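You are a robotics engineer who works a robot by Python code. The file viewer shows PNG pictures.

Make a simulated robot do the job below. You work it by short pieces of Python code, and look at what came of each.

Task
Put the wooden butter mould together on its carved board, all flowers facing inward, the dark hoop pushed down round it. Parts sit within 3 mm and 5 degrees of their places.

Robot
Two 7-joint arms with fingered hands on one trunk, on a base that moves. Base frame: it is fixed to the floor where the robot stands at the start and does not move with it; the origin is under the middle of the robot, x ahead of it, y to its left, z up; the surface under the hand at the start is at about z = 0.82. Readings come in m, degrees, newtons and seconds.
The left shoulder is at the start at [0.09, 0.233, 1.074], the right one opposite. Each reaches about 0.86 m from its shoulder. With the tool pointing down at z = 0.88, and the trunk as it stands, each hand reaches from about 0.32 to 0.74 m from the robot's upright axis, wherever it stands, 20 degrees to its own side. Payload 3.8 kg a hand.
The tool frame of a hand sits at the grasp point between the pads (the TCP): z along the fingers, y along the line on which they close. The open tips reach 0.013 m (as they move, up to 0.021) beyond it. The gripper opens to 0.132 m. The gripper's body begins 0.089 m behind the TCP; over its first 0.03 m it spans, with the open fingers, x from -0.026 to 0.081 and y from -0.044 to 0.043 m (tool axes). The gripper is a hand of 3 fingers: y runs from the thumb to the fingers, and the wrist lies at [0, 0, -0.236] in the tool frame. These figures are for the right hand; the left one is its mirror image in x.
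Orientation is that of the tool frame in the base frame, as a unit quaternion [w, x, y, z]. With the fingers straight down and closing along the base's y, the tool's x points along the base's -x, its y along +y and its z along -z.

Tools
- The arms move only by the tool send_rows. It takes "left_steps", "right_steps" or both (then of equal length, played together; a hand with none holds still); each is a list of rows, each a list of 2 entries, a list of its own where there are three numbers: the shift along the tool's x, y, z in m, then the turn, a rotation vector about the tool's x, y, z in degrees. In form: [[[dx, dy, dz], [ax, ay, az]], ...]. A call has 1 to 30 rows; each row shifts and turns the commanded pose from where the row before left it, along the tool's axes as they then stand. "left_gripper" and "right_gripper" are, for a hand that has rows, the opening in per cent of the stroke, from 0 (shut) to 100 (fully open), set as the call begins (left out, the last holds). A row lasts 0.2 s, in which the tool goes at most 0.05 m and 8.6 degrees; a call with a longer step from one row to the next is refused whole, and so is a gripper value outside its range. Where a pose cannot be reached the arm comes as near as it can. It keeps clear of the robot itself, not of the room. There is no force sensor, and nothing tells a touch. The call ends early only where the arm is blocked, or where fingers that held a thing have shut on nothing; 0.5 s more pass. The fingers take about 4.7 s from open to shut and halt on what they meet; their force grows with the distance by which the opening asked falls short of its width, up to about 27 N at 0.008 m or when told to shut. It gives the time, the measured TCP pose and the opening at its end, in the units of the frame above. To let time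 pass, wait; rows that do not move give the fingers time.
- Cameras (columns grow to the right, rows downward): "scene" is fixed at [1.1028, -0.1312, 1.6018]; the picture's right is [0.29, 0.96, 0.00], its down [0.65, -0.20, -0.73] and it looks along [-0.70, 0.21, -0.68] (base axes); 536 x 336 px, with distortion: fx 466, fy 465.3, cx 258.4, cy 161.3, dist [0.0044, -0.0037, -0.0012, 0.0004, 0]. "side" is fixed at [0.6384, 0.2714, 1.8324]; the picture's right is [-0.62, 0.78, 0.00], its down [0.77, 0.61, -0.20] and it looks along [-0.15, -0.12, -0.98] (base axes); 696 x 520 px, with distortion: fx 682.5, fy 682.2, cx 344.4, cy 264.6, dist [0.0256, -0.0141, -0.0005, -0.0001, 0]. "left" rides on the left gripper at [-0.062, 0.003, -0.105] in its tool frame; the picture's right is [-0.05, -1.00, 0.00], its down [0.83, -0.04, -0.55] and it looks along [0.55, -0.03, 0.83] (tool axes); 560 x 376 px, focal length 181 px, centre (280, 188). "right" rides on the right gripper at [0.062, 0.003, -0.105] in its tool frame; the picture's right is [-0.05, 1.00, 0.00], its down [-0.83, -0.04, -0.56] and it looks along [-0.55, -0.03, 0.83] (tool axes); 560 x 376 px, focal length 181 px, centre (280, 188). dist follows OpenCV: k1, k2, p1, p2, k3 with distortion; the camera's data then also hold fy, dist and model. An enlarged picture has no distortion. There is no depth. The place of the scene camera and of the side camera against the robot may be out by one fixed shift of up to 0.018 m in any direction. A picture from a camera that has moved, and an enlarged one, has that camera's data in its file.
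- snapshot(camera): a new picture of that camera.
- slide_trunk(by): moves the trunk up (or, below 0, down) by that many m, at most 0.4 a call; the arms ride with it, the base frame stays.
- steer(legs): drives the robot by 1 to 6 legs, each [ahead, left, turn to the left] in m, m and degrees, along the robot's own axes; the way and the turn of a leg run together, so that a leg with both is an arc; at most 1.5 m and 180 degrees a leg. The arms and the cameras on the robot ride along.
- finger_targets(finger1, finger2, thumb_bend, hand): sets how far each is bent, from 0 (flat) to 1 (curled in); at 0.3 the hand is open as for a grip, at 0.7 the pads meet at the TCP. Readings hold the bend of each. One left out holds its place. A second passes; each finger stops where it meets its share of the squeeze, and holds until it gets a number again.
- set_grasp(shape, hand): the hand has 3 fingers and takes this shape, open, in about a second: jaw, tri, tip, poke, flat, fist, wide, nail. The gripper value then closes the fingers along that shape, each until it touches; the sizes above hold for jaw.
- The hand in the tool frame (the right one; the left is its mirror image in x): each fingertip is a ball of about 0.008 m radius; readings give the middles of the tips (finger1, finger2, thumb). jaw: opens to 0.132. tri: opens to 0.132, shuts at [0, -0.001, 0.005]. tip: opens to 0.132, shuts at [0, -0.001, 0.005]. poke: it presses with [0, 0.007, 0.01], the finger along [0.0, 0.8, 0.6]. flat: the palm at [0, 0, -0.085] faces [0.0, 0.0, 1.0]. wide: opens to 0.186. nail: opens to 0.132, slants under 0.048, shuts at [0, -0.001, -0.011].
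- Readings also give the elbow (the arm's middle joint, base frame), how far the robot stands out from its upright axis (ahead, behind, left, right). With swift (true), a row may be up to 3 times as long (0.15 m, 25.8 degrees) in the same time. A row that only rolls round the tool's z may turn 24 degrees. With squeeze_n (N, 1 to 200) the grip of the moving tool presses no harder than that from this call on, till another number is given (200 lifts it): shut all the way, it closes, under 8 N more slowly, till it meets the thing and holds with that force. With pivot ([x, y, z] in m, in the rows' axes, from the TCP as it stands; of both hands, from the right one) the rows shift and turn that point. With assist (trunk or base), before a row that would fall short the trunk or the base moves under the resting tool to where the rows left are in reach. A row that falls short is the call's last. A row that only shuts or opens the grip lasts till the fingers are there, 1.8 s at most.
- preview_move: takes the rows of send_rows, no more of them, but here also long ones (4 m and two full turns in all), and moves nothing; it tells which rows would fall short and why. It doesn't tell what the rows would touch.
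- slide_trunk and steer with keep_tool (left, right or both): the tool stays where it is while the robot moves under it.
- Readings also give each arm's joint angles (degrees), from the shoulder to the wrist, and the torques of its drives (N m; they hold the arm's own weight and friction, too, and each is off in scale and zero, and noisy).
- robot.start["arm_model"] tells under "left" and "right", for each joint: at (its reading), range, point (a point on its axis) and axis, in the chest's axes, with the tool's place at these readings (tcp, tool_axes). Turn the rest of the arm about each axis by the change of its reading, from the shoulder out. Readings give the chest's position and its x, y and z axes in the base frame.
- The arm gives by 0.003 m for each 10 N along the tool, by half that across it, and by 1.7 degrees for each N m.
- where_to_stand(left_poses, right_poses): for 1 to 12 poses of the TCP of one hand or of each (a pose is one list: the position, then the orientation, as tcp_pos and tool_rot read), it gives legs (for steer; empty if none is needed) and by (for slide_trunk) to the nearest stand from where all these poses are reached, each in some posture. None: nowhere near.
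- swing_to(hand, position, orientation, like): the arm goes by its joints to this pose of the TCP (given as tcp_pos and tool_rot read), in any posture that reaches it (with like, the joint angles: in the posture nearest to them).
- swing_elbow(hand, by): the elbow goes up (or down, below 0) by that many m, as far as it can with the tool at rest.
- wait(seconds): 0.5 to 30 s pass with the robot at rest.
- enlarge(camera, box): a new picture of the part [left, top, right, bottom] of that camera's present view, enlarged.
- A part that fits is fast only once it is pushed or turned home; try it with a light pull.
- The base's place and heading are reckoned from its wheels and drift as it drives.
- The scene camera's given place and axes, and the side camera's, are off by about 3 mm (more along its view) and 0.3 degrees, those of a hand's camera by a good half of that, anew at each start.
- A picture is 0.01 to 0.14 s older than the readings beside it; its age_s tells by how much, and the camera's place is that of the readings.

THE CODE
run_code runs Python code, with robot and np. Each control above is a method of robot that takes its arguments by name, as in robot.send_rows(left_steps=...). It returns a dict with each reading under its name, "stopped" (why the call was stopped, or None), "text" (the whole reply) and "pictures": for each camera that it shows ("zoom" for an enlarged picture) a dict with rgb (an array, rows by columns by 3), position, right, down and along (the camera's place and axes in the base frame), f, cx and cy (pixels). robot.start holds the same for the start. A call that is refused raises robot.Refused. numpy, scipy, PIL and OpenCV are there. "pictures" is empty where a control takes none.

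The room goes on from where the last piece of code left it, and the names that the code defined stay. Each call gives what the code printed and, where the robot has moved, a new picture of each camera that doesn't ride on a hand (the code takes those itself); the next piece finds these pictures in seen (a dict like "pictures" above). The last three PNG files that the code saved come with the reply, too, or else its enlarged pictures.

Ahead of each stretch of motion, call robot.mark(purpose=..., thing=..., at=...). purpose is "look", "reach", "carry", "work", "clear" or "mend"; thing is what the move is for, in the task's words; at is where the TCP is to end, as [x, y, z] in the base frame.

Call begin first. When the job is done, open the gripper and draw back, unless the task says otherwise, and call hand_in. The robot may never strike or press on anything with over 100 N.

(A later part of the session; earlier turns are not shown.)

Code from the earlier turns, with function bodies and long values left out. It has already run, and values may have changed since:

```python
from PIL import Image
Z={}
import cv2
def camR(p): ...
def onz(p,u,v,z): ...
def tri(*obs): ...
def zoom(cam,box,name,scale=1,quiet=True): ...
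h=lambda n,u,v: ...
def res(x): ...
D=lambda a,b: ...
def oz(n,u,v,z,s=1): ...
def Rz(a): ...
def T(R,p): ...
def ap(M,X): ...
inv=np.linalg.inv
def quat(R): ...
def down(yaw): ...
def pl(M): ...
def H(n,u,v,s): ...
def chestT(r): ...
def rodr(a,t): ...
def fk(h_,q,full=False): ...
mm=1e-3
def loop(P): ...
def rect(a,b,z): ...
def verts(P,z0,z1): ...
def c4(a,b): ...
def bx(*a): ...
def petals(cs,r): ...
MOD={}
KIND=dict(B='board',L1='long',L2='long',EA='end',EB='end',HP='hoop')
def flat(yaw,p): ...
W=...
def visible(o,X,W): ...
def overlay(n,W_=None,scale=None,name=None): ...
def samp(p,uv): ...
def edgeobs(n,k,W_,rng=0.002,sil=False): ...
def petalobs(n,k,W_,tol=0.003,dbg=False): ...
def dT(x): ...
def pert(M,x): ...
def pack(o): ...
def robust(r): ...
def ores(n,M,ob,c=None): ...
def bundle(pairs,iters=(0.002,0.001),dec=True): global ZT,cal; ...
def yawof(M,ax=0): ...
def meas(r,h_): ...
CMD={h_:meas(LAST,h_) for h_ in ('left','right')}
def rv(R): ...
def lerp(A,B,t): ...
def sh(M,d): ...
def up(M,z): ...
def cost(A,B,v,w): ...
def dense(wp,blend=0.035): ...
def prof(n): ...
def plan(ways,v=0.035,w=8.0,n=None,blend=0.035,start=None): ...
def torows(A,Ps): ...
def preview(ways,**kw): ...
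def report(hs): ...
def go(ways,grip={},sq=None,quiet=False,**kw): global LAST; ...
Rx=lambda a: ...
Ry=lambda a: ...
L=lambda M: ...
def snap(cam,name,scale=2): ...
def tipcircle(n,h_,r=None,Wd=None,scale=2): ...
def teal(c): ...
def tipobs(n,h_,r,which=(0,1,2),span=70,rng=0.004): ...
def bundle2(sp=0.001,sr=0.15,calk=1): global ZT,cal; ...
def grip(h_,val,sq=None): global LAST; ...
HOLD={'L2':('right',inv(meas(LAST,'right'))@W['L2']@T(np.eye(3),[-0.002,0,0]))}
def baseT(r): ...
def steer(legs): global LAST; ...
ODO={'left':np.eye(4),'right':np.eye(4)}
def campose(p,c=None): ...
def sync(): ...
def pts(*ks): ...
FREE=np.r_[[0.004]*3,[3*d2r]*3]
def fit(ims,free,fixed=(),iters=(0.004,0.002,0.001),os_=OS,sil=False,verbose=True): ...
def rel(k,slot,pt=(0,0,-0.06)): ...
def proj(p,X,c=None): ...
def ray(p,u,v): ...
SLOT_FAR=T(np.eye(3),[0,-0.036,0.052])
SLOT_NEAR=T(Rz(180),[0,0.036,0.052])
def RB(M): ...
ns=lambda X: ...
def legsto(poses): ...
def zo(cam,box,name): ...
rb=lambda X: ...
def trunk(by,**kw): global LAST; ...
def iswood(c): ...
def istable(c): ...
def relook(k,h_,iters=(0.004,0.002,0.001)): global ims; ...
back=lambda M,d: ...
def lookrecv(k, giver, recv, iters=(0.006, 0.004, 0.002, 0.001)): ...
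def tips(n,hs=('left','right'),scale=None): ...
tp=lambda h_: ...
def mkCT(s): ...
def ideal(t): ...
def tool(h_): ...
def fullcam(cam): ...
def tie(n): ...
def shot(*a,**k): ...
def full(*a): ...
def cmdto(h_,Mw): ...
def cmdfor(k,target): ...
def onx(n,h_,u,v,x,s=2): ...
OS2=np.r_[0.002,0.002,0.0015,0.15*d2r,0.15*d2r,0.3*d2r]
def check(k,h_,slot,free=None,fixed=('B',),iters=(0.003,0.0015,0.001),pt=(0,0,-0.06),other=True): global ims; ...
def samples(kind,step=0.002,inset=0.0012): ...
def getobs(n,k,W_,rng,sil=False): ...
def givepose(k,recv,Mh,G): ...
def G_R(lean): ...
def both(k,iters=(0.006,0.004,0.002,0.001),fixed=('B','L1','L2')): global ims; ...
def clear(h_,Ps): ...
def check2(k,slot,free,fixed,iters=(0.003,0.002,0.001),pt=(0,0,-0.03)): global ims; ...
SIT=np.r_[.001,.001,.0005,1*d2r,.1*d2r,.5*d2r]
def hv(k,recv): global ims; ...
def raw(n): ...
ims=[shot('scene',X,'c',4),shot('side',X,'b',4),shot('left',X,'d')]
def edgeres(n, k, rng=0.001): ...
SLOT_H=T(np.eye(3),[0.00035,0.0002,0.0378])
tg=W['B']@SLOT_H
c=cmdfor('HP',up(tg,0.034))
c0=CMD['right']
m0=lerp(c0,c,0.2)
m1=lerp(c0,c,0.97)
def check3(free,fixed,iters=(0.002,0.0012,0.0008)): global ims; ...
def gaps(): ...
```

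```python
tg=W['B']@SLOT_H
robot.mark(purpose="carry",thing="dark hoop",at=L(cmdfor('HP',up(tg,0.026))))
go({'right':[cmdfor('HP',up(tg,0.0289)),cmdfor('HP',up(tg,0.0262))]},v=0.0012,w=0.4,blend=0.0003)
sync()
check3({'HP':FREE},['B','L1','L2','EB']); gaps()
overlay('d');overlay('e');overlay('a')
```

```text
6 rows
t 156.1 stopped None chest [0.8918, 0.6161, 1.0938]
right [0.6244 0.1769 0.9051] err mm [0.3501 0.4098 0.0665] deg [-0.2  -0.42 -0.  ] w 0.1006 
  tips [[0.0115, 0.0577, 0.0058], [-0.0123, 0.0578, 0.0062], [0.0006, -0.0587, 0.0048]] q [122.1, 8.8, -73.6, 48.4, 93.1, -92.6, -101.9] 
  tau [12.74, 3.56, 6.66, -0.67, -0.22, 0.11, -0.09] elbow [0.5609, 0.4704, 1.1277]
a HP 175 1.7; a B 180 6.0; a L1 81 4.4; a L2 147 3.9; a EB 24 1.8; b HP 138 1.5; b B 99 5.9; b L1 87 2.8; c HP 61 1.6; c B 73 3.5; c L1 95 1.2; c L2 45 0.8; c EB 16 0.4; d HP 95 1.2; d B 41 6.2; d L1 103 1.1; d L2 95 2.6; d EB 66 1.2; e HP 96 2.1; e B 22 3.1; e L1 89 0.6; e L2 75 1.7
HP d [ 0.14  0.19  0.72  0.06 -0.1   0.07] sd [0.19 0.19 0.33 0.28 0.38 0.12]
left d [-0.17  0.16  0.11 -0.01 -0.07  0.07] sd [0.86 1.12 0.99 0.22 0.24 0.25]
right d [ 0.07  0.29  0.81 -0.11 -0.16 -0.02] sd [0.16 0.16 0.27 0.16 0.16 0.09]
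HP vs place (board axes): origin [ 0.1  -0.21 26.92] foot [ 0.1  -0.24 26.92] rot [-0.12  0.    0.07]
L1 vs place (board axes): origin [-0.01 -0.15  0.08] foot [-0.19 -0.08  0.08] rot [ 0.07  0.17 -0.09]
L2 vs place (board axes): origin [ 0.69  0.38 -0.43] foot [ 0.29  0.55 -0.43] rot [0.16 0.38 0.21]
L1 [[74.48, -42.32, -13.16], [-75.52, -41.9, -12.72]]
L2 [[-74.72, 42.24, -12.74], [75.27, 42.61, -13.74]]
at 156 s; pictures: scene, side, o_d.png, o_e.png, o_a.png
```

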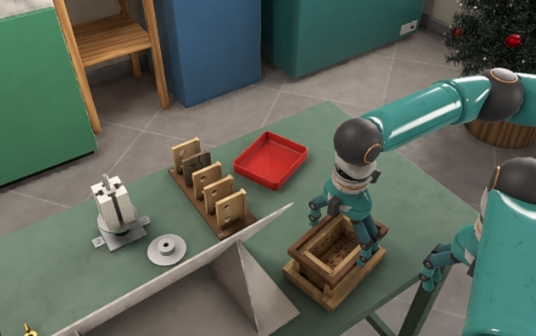

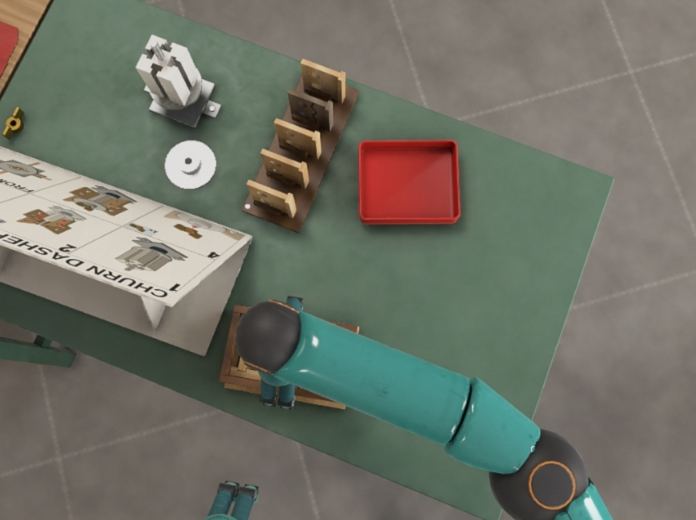

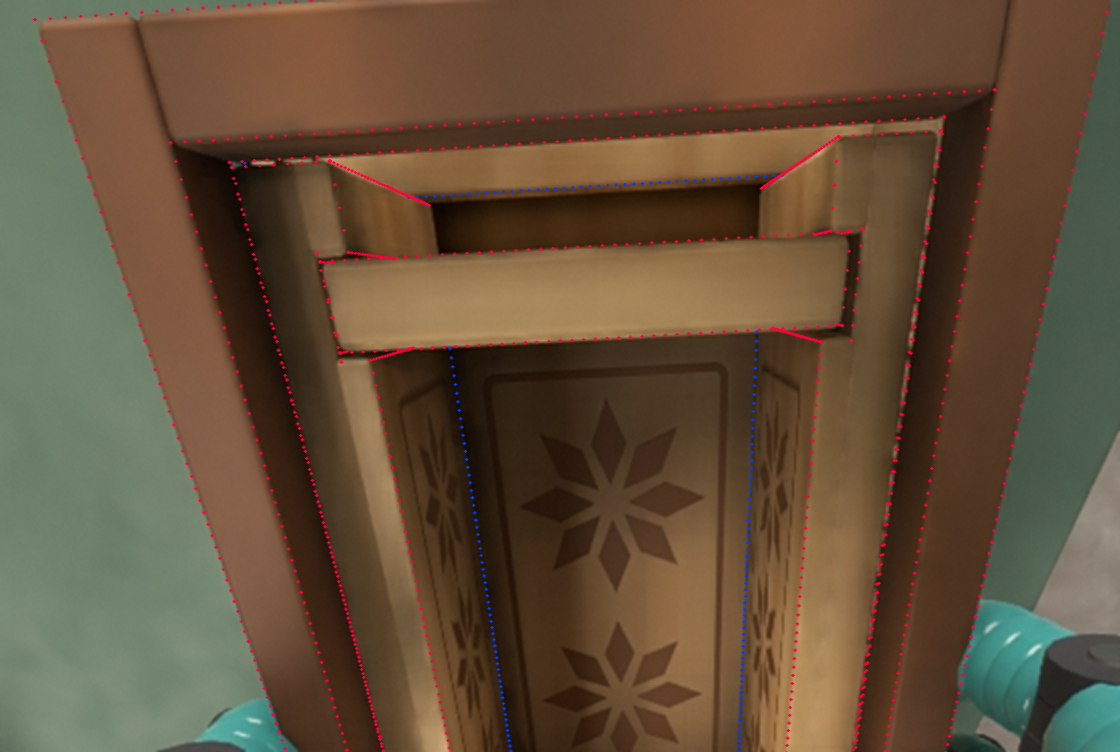

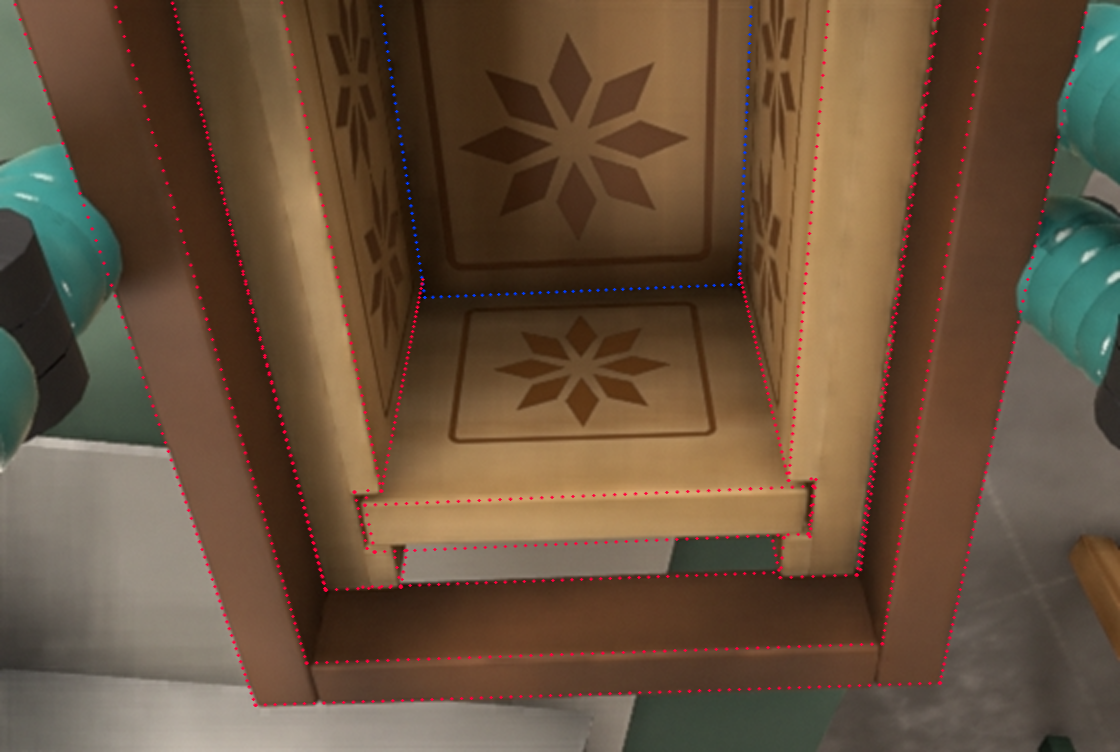

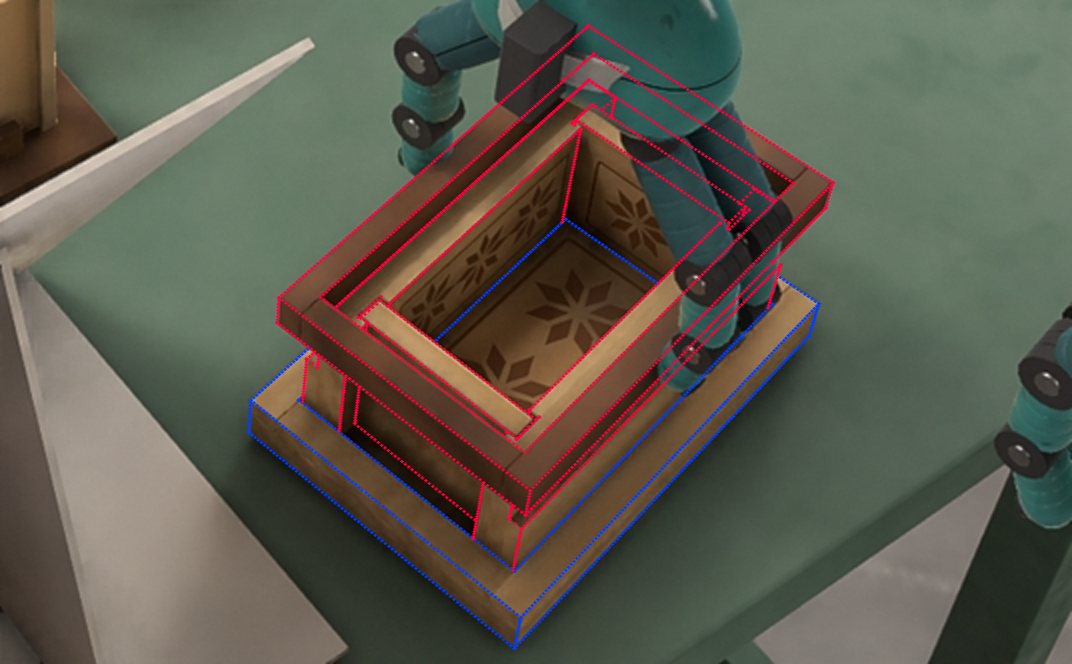

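```python
robot.mark(purpose="work",thing="dark hoop",at=L(cmdfor('HP',tg)))
C0=CMD['right'].copy()
go({'right':[up(C0,-0.009)]},v=0.003,w=0.5)
sync()
check3({'HP':FREE},['B','L1','L2','EB']); gaps()
overlay('d');overlay('c');overlay('a')
```

```text
6 rows
t 157.4 stopped None chest [0.8918, 0.6161, 1.0938]
right [0.6239 0.176  0.8971] err mm [-0.1499 -0.4902  1.0665] deg [-0.04 -0.38 -0.1 ] w 0.1006 
  tips [[0.0115, 0.0577, 0.0058], [-0.0123, 0.0578, 0.0062], [0.0006, -0.0587, 0.0048]] q [121.2, 8.6, -73.8, 48.7, 92.6, -91.9, -101.8] 
  tau [12.7, 3.34, 6.56, -0.47, -0.11, 0.09, -0.06] elbow [0.5619, 0.4701, 1.1225]
a HP 170 1.8; a B 169 5.2; a L1 78 1.4; a L2 138 5.1; a EB 13 3.1; b HP 125 1.8; b B 98 5.5; b L1 96 3.0; b L2 6 0.1; c HP 64 1.5; c B 74 3.9; c L1 163 1.9; c L2 67 2.1; c EB 34 1.0; d HP 78 1.1; d B 40 8.4; d L1 104 1.3; d L2 109 1.9; d EB 69 1.5; e HP 63 0.6; e B 25 2.7; e L1 94 0.8; e L2 80 1.4
HP d [-0.25  0.02  0.44  0.04 -0.26  0.04] sd [0.18 0.17 0.31 0.28 0.38 0.13]
left d [ 0.05 -0.61  0.6   0.16 -0.02 -0.08] sd [0.72 0.93 0.9  0.19 0.17 0.18]
right d [-0.2   0.    0.3  -0.05  0.01 -0.03] sd [0.14 0.14 0.25 0.16 0.16 0.09]
HP vs place (board axes): origin [ 0.21 -0.02 18.36] foot [ 0.19 -0.11 18.36] rot [-0.36  0.09  0.11]
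L1 vs place (board axes): origin [-0.01 -0.15  0.08] foot [-0.19 -0.08  0.08] rot [ 0.07  0.17 -0.09]
L2 vs place (board axes): origin [ 0.69  0.38 -0.43] foot [ 0.29  0.55 -0.43] rot [0.16 0.38 0.21]
L1 [[74.35, -42.56, -4.67], [-75.65, -42.05, -4.45]]
L2 [[-74.8, 42.09, -4.11], [75.19, 42.37, -4.88]]
at 157 s; pictures: scene, side, o_d.png, o_c.png, o_a.png
```

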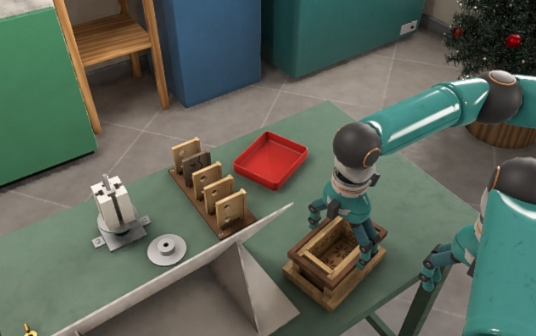

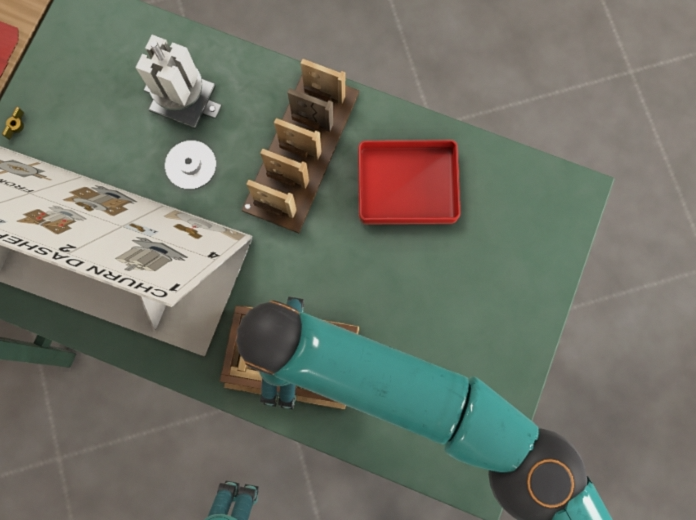

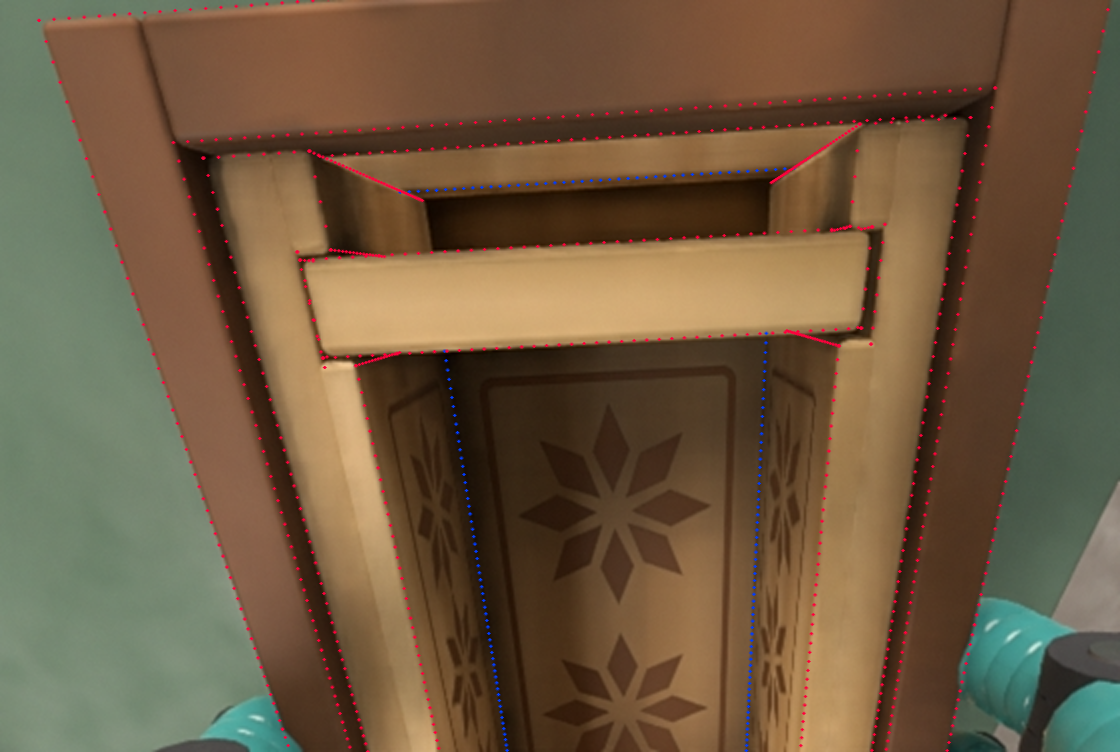

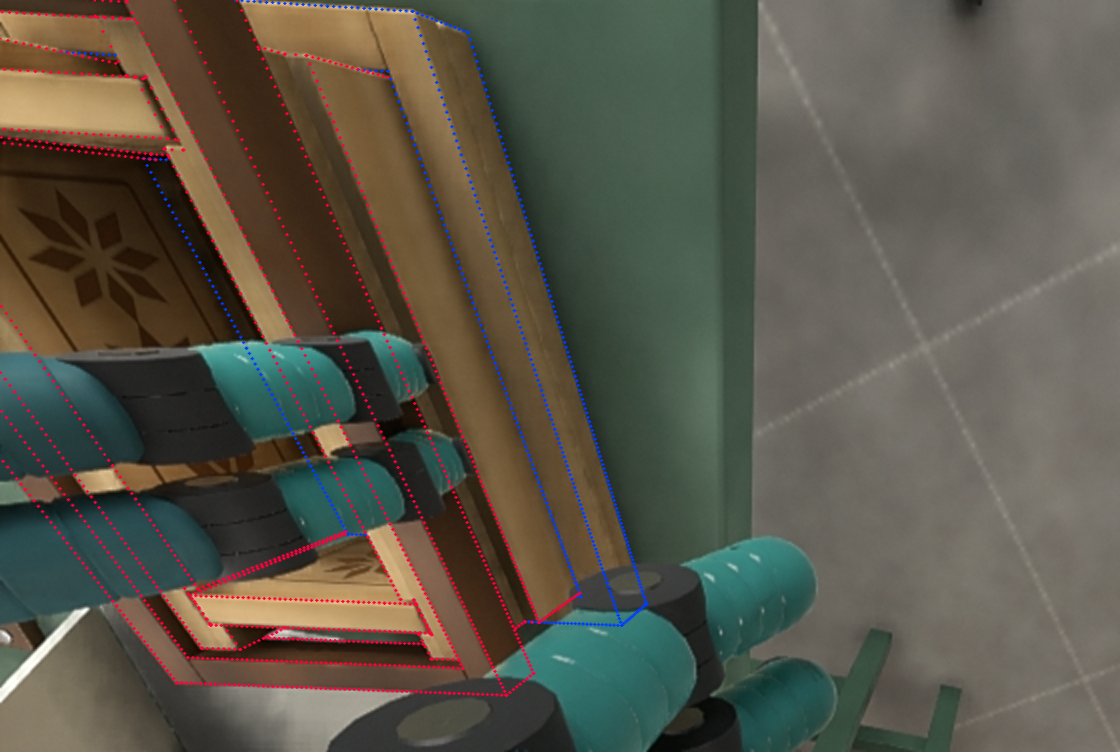

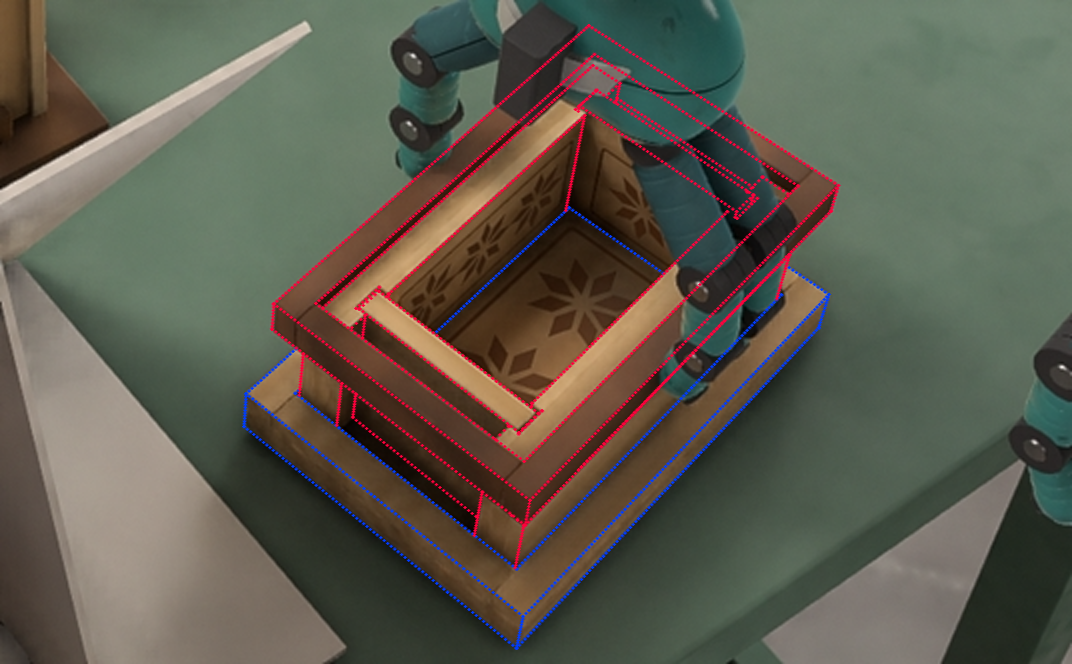

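```python
C0=CMD['right'].copy()
go({'right':[up(C0,-0.0185)]},v=0.004,w=0.5)
sync()
check3({'HP':FREE},['B','L1','L2','EB'],iters=(0.003,0.002,0.0012,0.0008)); gaps()
overlay('d');overlay('c');overlay('a')
```

```text
7 rows
t 159.0 stopped None chest [0.8919, 0.6162, 1.0939]
right [0.6233 0.1756 0.8803] err mm [-0.7499 -0.8902  2.7665] deg [-0.04 -0.38 -0.1 ] w 0.1004 
  tips [[0.0115, 0.0577, 0.0058], [-0.0123, 0.0578, 0.0062], [0.0006, -0.0587, 0.0048]] q [119.6, 8.2, -74.3, 48.8, 91.5, -90.6, -101.7] 
  tau [11.35, 3.26, 6.13, 0.13, -0.17, 0.23, -0.09] elbow [0.5607, 0.4705, 1.1107]
a HP 122 2.3; a B 167 5.1; a L1 149 1.2; a L2 132 3.9; b HP 108 1.8; b B 100 5.3; b L1 83 0.6; b L2 24 1.6; c HP 47 3.3; c B 72 2.8; c L1 174 1.7; c L2 59 2.7; c EB 34 1.1; d HP 50 1.6; d B 45 5.4; d L1 103 1.4; d L2 104 1.6; d EB 73 1.4; e HP 17 3.6; e B 22 2.4; e L1 94 1.1; e L2 65 1.9
HP d [ 0.04 -0.34  1.36 -0.05  0.16  0.03] sd [0.18 0.16 0.28 0.29 0.38 0.11]
left d [-0.14 -0.35  0.35  0.12 -0.08  0.01] sd [0.85 1.07 1.01 0.19 0.24 0.22]
right d [ 0.   -0.28  1.47 -0.06 -0.01  0.04] sd [0.1  0.1  0.19 0.15 0.15 0.08]
HP vs place (board axes): origin [-0.17  0.09  1.22] foot [-0.18  0.04  1.22] rot [-0.2   0.05  0.14]
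L1 vs place (board axes): origin [-0.01 -0.15  0.08] foot [-0.19 -0.08  0.08] rot [ 0.07  0.17 -0.09]
L2 vs place (board axes): origin [ 0.69  0.38 -0.43] foot [ 0.29  0.55 -0.43] rot [0.16 0.38 0.21]
L1 [[74.69, -42.78, 12.55], [-75.31, -42.18, 12.86]]
L2 [[-74.42, 41.96, 12.95], [75.58, 42.14, 12.09]]
at 159 s; pictures: scene, side, o_d.png, o_c.png, o_a.png
```

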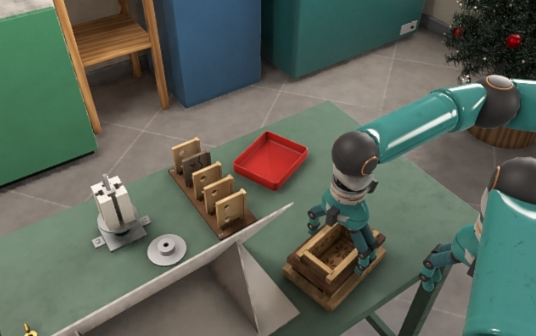

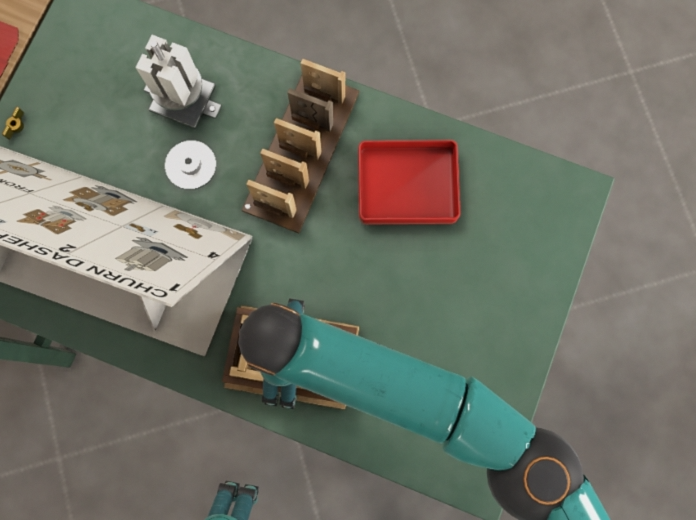

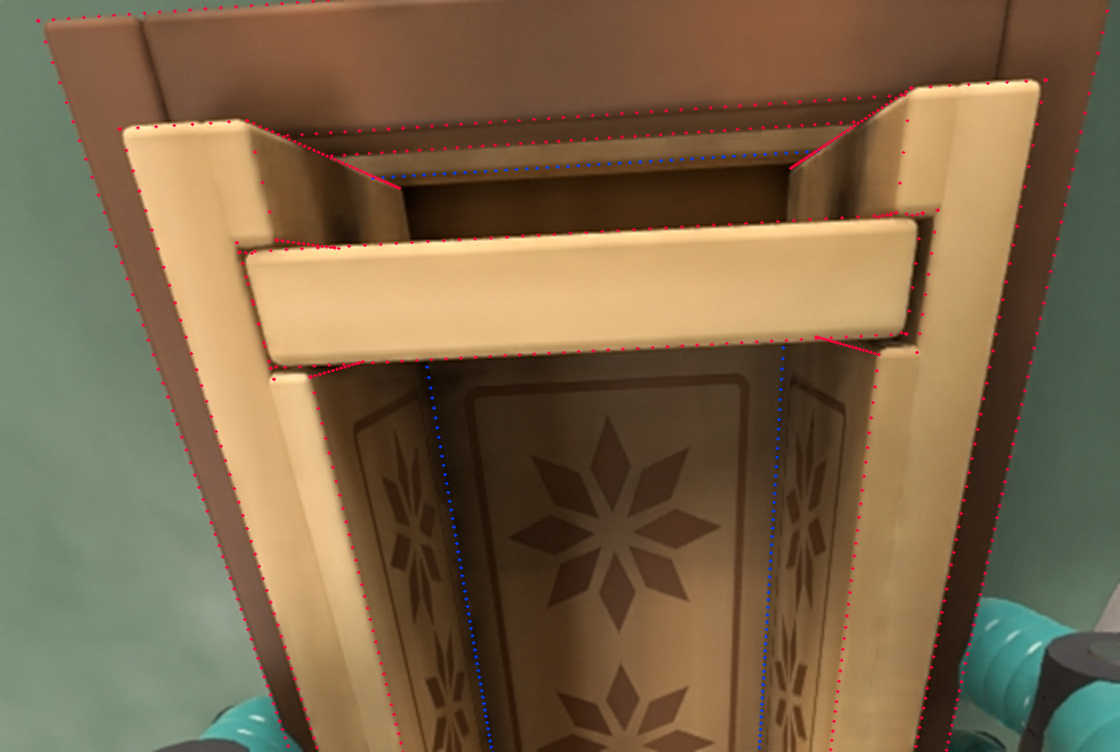

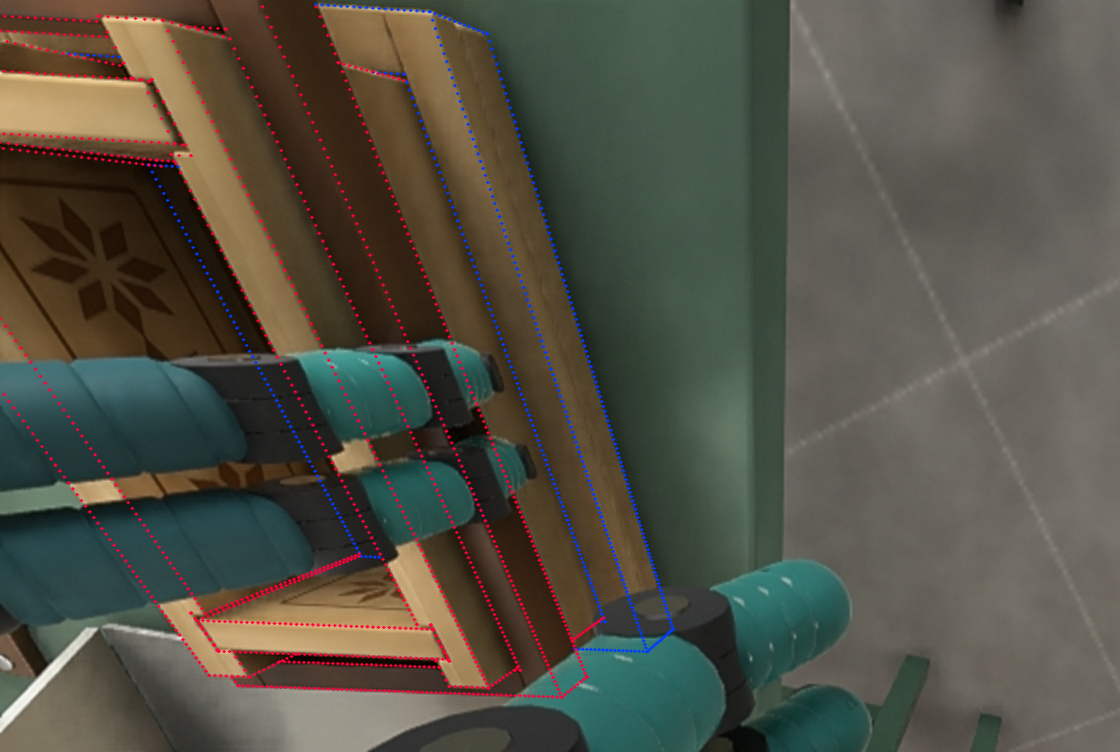

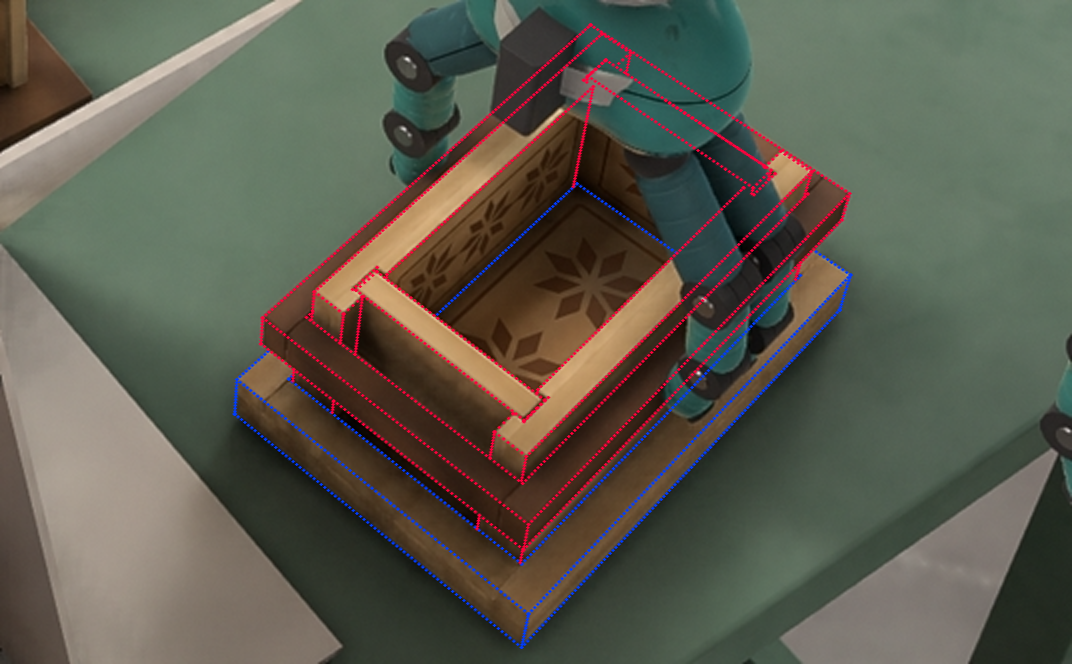

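```python
C1=CMD['right'].copy(); O1=ODO['right'].copy(); H1=W['HP'].copy()
go({'right':[up(C1,-0.004)]},v=0.0012,w=0.5)
# arm gives: assume the hoop moved at most ~1 mm
ODO['right']=sh(np.eye(4),[0,0,0.003])@ODO['right'] if False else ODO['right']
```

```text
6 rows
t 160.5 stopped None chest [0.893, 0.6169, 1.0935]
right [0.6235 0.1766 0.8784] err mm [-0.5499  0.1098  4.8665] deg [-0.02 -0.12 -0.1 ] w 0.0997 
  tips [[0.0121, 0.0569, 0.0061], [-0.0123, 0.0563, 0.006], [0.0006, -0.0587, 0.0048]] q [119.6, 7.8, -74.3, 48.1, 91.4, -90.8, -102.0] 
  tau [8.81, 2.75, 3.15, 0.17, 0.04, 0.05, -0.1] elbow [0.5628, 0.4668, 1.109]
at 160 s; pictures: scene, side
```

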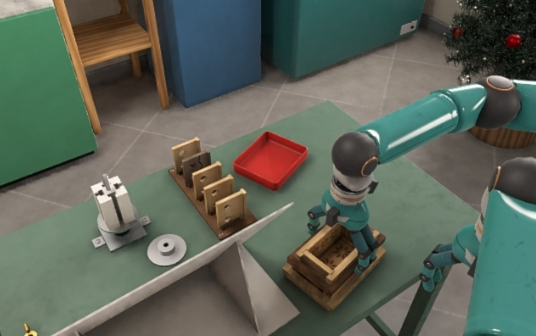

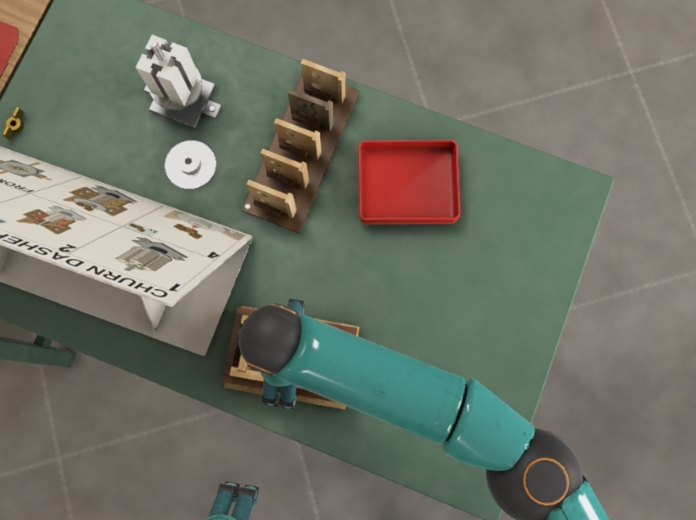

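```python
ODO['right']=sh(np.eye(4),[0,0,0.0024])@ODO['right']
W['HP']=up(H1,-0.0006)
check3({'HP':FREE},['B','L1','L2','EB'],iters=(0.003,0.002,0.0012,0.0008)); gaps()
overlay('d');overlay('c');overlay('a')
```

```text
a HP 124 2.3; a B 161 5.6; a L1 151 1.8; a L2 124 5.1; b HP 104 1.5; b B 102 5.6; b L1 85 0.7; b L2 24 1.6; c HP 44 3.3; c B 67 3.4; c L1 174 1.8; c L2 55 2.5; c EB 33 0.9; d HP 52 1.4; d B 45 4.0; d L1 102 1.1; d L2 98 1.7; d EB 73 1.7; e HP 15 1.4; e B 27 3.1; e L1 93 0.9; e L2 61 2.0
HP d [ 0.    0.09  0.52 -0.07 -0.2   0.  ] sd [0.18 0.16 0.28 0.3  0.38 0.11]
left d [ 0.27  0.08  0.59  0.05 -0.1  -0.07] sd [0.84 1.08 1.   0.19 0.24 0.23]
right d [ 0.16  0.22  0.72  0.09 -0.04 -0.02] sd [0.1  0.1  0.19 0.15 0.15 0.08]
HP vs place (board axes): origin [-0.09  0.04  1.13] foot [-0.14 -0.05  1.13] rot [-0.35  0.21  0.14]
L1 vs place (board axes): origin [-0.01 -0.15  0.08] foot [-0.19 -0.08  0.08] rot [ 0.07  0.17 -0.09]
L2 vs place (board axes): origin [ 0.69  0.38 -0.43] foot [ 0.29  0.55 -0.43] rot [0.16 0.38 0.21]
L1 [[74.57, -42.77, 12.73], [-75.43, -42.16, 12.62]]
L2 [[-74.53, 41.97, 12.94], [75.47, 42.16, 12.48]]
at 160 s; pictures: o_d.png, o_c.png, o_a.png
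```

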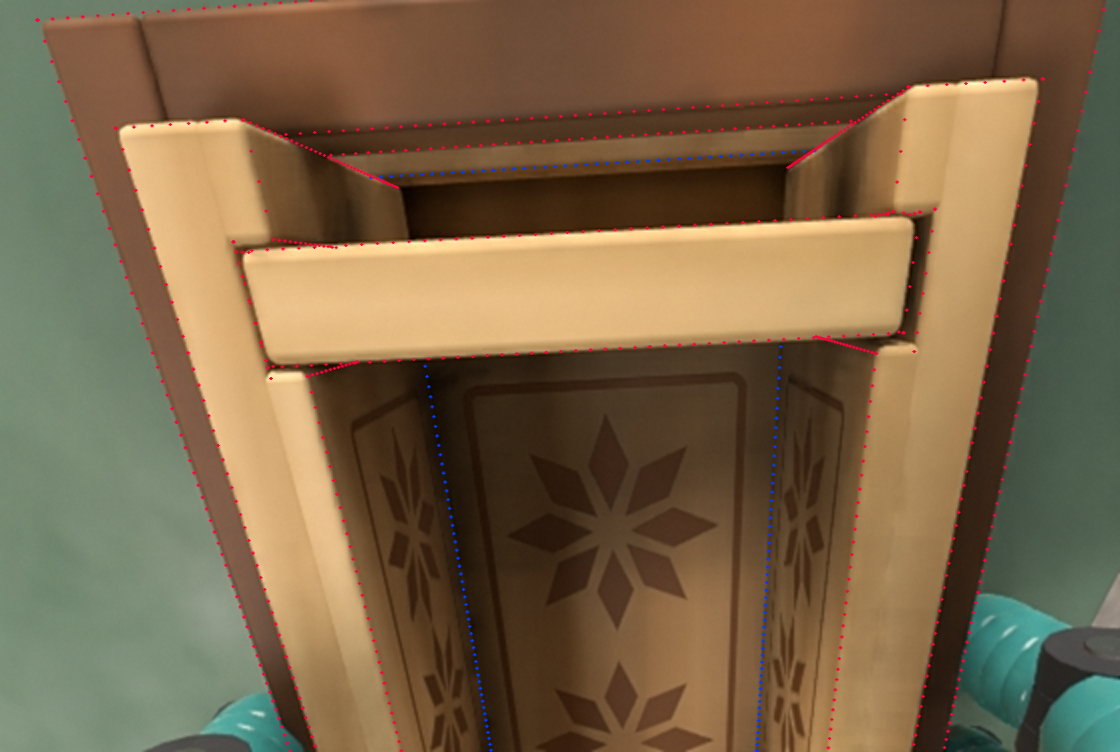

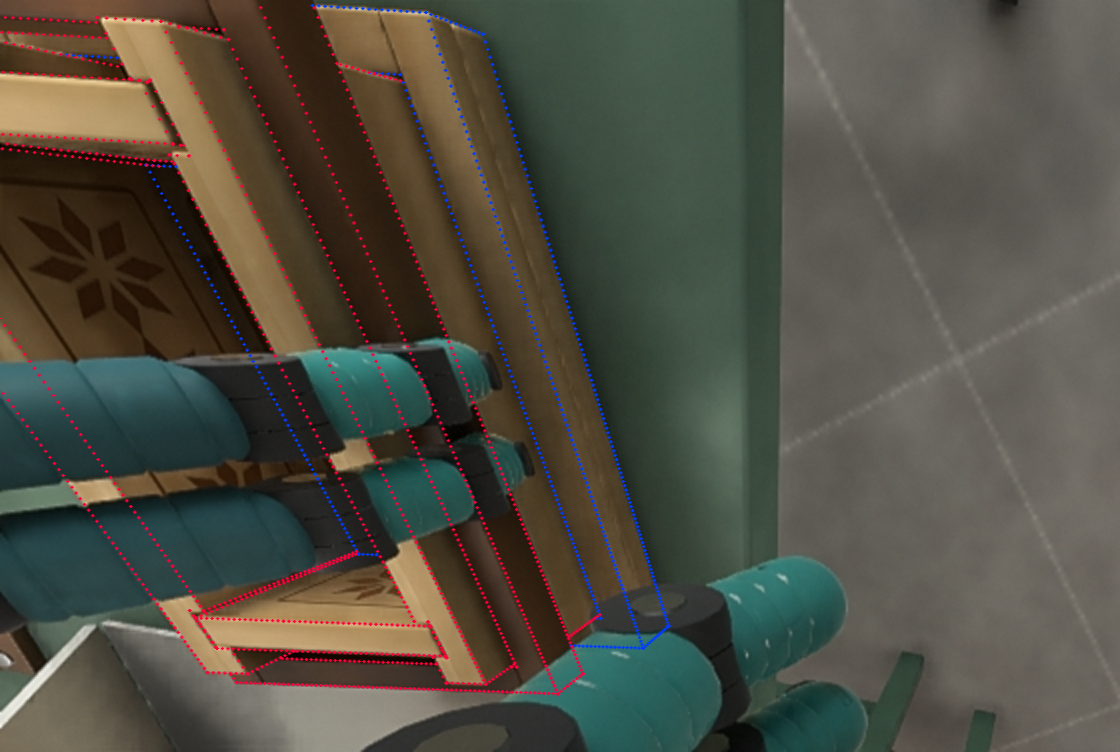

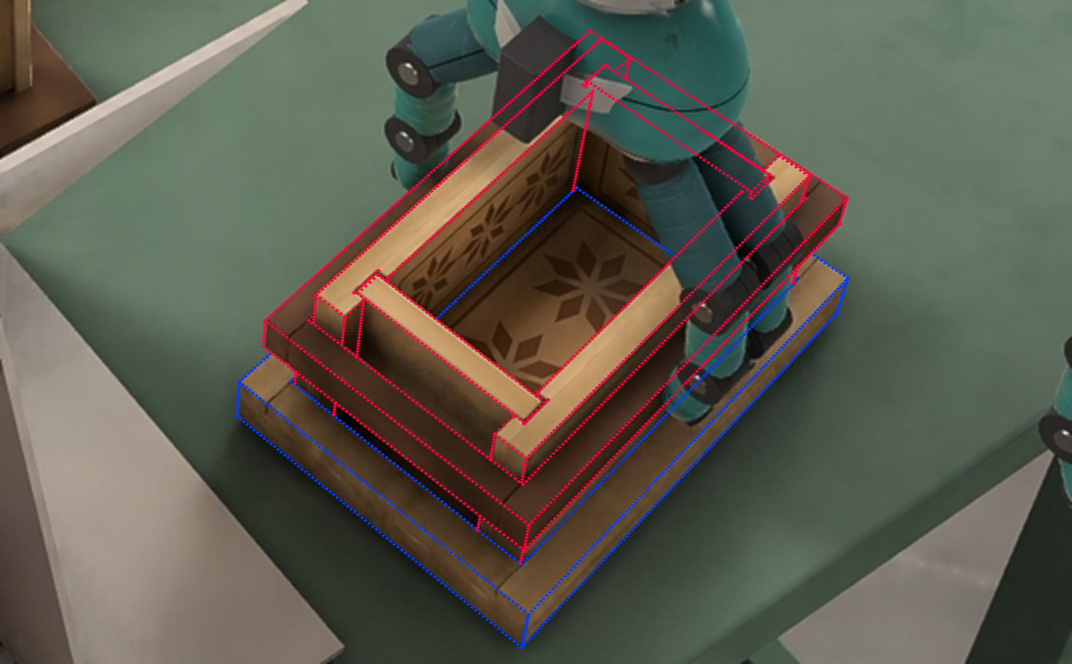

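```python
print({k:(v['cam'],v['rgb'].shape) for k,v in Z.items()})
print(KIND)
for kind in MOD:
    print(kind, MOD[kind].keys())
    if 'boxes' in MOD[kind]: 
        for b in MOD[kind]['boxes']: print('  ',(np.array(b)*1e3).round(1).tolist())
import os
print(sorted(os.listdir('.')))
```

```text
{'s_board': ('side', (517, 696, 3)), 's_long1': ('side', (517, 696, 3)), 'c_board': ('scene', (332, 536, 3)), 's_long2': ('side', (517, 696, 3)), 'c_long2': ('scene', (332, 536, 3)), 'c_long1': ('scene', (332, 536, 3)), 's_hoop': ('side', (517, 696, 3)), 'c_hoop': ('scene', (332, 536, 3)), 'c_board2': ('scene', (332, 536, 3)), 'l0': ('left', (376, 560, 3)), 'r0': ('right', (376, 560, 3)), 's_eA': ('side', (517, 696, 3)), 's_eB': ('side', (517, 696, 3)), 'c_eB': ('scene', (332, 536, 3)), 'l_eA': ('left', (376, 560, 3)), 'l_eB': ('left', (376, 560, 3)), 'r_eA': ('right', (376, 560, 3)), 's_b1': ('side', (517, 696, 3)), 's_b2': ('side', (517, 696, 3)), 'c_b1': ('scene', (332, 536, 3)), 'c_b2': ('scene', (332, 536, 3)), 's_L1': ('side', (517, 696, 3)), 's_L2': ('side', (517, 696, 3)), 'c_L1': ('scene', (332, 536, 3)), 'c_obs': ('scene', (332, 536, 3)), 's_obs': ('side', (517, 696, 3)), 'l_legs': ('left', (376, 560, 3)), 'c_leg': ('scene', (332, 536, 3)), 's_knee': ('side', (517, 696, 3)), 'c_knee': ('scene', (332, 536, 3)), 'l_hp': ('left', (376, 560, 3)), 'r_L2': ('right', (376, 560, 3)), 'l1': ('left', (376, 560, 3)), 'm1_scene': ('scene', (336, 536, 3)), 'm1_side': ('side', (520, 696, 3)), 's2': ('side', (520, 696, 3)), 'c2': ('scene', (336, 536, 3)), 'l2': ('left', (376, 560, 3)), 'l2_floor': ('left', (376, 560, 3)), 'l2_far': ('left', (376, 560, 3)), 'l2_far2': ('left', (376, 560, 3)), 'l2_eA': ('left', (376, 560, 3)), 'l2_B': ('left', (376, 560, 3)), 'l2_hp': ('left', (376,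 560, 3)), 'r3': ('right', (376, 560, 3)), 'r3a': ('right', (376, 560, 3)), 'r3b': ('right', (376, 560, 3)), 'l3b': ('left', (376, 560, 3)), 'c3r': ('scene', (332, 536, 3)), 'c3l': ('scene', (332, 536, 3)), 'l3': ('left', (376, 560, 3)), 'l3e': ('left', (376, 560, 3)), 'l3f': ('left', (376, 560, 3)), 'r4': ('right', (376, 560, 3)), 'c4': ('scene', (332, 536, 3)), 'a': ('scene', (332, 536, 3)), 'b': ('side', (517, 696, 3)), 'c': ('left', (376, 560, 3)), 'd': ('right', (376, 560, 3)), 'e': ('right', (376, 560, 3)), 'r5': ('right', (376, 560, 3)), 'l5': ('left', (376, 560, 3)), 'l5z': ('left', (376, 560, 3)), 's5z': ('side', (517, 696, 3)), 'r5z': ('right', (376, 560, 3)), 'r6': ('right', (376, 560, 3)), 'l6': ('left', (376, 560, 3)), 'r6z': ('right', (376, 560, 3)), 'r6f': ('right', (376, 560, 3)), 'l6f': ('left', (376, 560, 3)), 'r7': ('right', (376, 560, 3)), 'l7': ('left', (376, 560, 3)), 'r8': ('right', (376, 560, 3)), 's8': ('side', (517, 696, 3)), 'l8': ('left', (376, 560, 3)), 'f': ('right', (376, 560, 3)), 'g': ('right', (376, 560, 3)), 'h': ('scene', (332, 536, 3))}
{'B': 'board', 'L1': 'long', 'L2': 'long', 'EA': 'end', 'EB': 'end', 'HP': 'hoop'}
board dict_keys(['edges', 'boxes', 'dec', 'pet', 'pr'])
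   [[-88.0, -60.0, -20.0], [88.0, 60.0, -8.0]]
   [[-54.3, -29.5, -8.0], [54.3, 29.5, 0.0]]
   [[-88.0, 48.0, -8.0], [88.0, 60.0, 0.0]]
   [[-88.0, -60.0, -8.0], [88.0, -48.0, 0.0]]
   [[-88.0, -48.0, -8.0], [-76.0, 48.0, 0.0]]
   [[76.0, -48.0, -8.0], [88.0, 48.0, 0.0]]
long dict_keys(['edges', 'boxes', 'dec', 'pet', 'pr'])
   [[-75.0, -6.0, -60.0], [75.0, 2.0, 0.0]]
   [[-75.0, -11.0, -60.0], [75.0, -6.0, -28.0]]
   [[-54.0, 2.0, -60.0], [54.0, 6.0, 0.0]]
   [[-75.0, 2.0, -60.0], [-66.0, 6.0, 0.0]]
   [[66.0, 2.0, -60.0], [75.0, 6.0, 0.0]]
end dict_keys(['edges', 'boxes', 'dec', 'pet', 'pr'])
   [[-33.3, -5.0, -30.0], [33.3, 5.0, 30.0]]
hoop dict_keys(['edges', 'boxes'])
   [[-85.8, 42.8, -14.0], [85.8, 52.8, 0.0]]
   [[-85.8, -52.8, -14.0], [85.8, -42.8, 0.0]]
   [[-85.8, -42.8, -14.0], [-75.8, 42.8, 0.0]]
   [[75.8, -42.8, -14.0], [85.8, 42.8, 0.0]]
['.link', '.mark', '.new', '.shown', 'c2.png', 'c3l.png', 'c3r.png', 'c4.png', 'c_L1.png', 'c_b1.png', 'c_b2.png', 'c_board.png', 'c_board2.png', 'c_eB.png', 'c_hoop.png', 'c_knee.png', 'c_leg.png', 'c_long1.png', 'c_long2.png', 'c_obs.png', 'e.png', 'l0.png', 'l1.png', 'l2.png', 'l2_B.png', 'l2_eA.png', 'l2_far.png', 'l2_far2.png', 'l2_floor.png', 'l2_hp.png', 'l3.png', 'l3b.png', 'l3e.png', 'l3f.png', 'l5.png', 'l5z.png', 'l6.png', 'l6f.png', 'l7.png', 'l8.png', 'l_eA.png', 'l_eB.png', 'l_hp.png', 'l_legs.png', 'now.json', 'o_a.png', 'o_b.png', 'o_c.png', 'o_c3l.png', 'o_c3r.png', 'o_c4.png', 'o_c_board.png', 'o_c_hoop.png', 'o_c_long2.png', 'o_d.png', 'o_e.png', 'o_g.png', 'o_h.png', 'o_l1.png', 'o_l2_floor.png', 'o_l3.png', 'o_l8.png', 'o_r3.png', 'o_r3a.png', 'o_r3b.png', 'o_r4.png', 'o_r6.png', 'o_r7.png', 'o_r8.png', 'o_s8.png', 'pics', 'printed.txt', 'r0.png', 'r3.png', 'r3a.png', 'r3b.png', 'r4.png', 'r5.png', 'r5z.png',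 'r6.png', 'r6f.png', 'r6z.png', 'r7.png', 'r8.png', 'r_L2.png', 'r_eA.png', 's2.png', 's5z.png', 's_L1.png', 's_L2.png', 's_b1.png', 's_b2.png', 's_board.png', 's_eA.png', 's_eB.png', 's_hoop.png', 's_knee.png', 's_long1.png', 's_long2.png', 's_obs.png']
at 160 s; pictures: none, as the robot has not moved
```

```python
def mosaic(ns,name):
    ims_=[cv2.resize(Z[n]['rgb'],(560,376)) for n in ns]
    for im,n in zip(ims_,ns): cv2.putText(im,n,(5,20),0,0.7,(255,255,0),2)
    rows=[np.hstack(ims_[i:i+3]) for i in range(0,len(ims_),3)]
    Image.fromarray(np.vstack(rows)).save(name+'.png')
mosaic(['s_long1','s_long2','c_long2','c_long1','s_L1','s_L2','r_L2','r3a','r3b'],'m1')
mosaic(['l3b','c3r','l5z','r6z','l6','l7','l8','c4','c_hoop'],'m2')
```

```text
at 160 s; pictures: m1.png, m2.png
```

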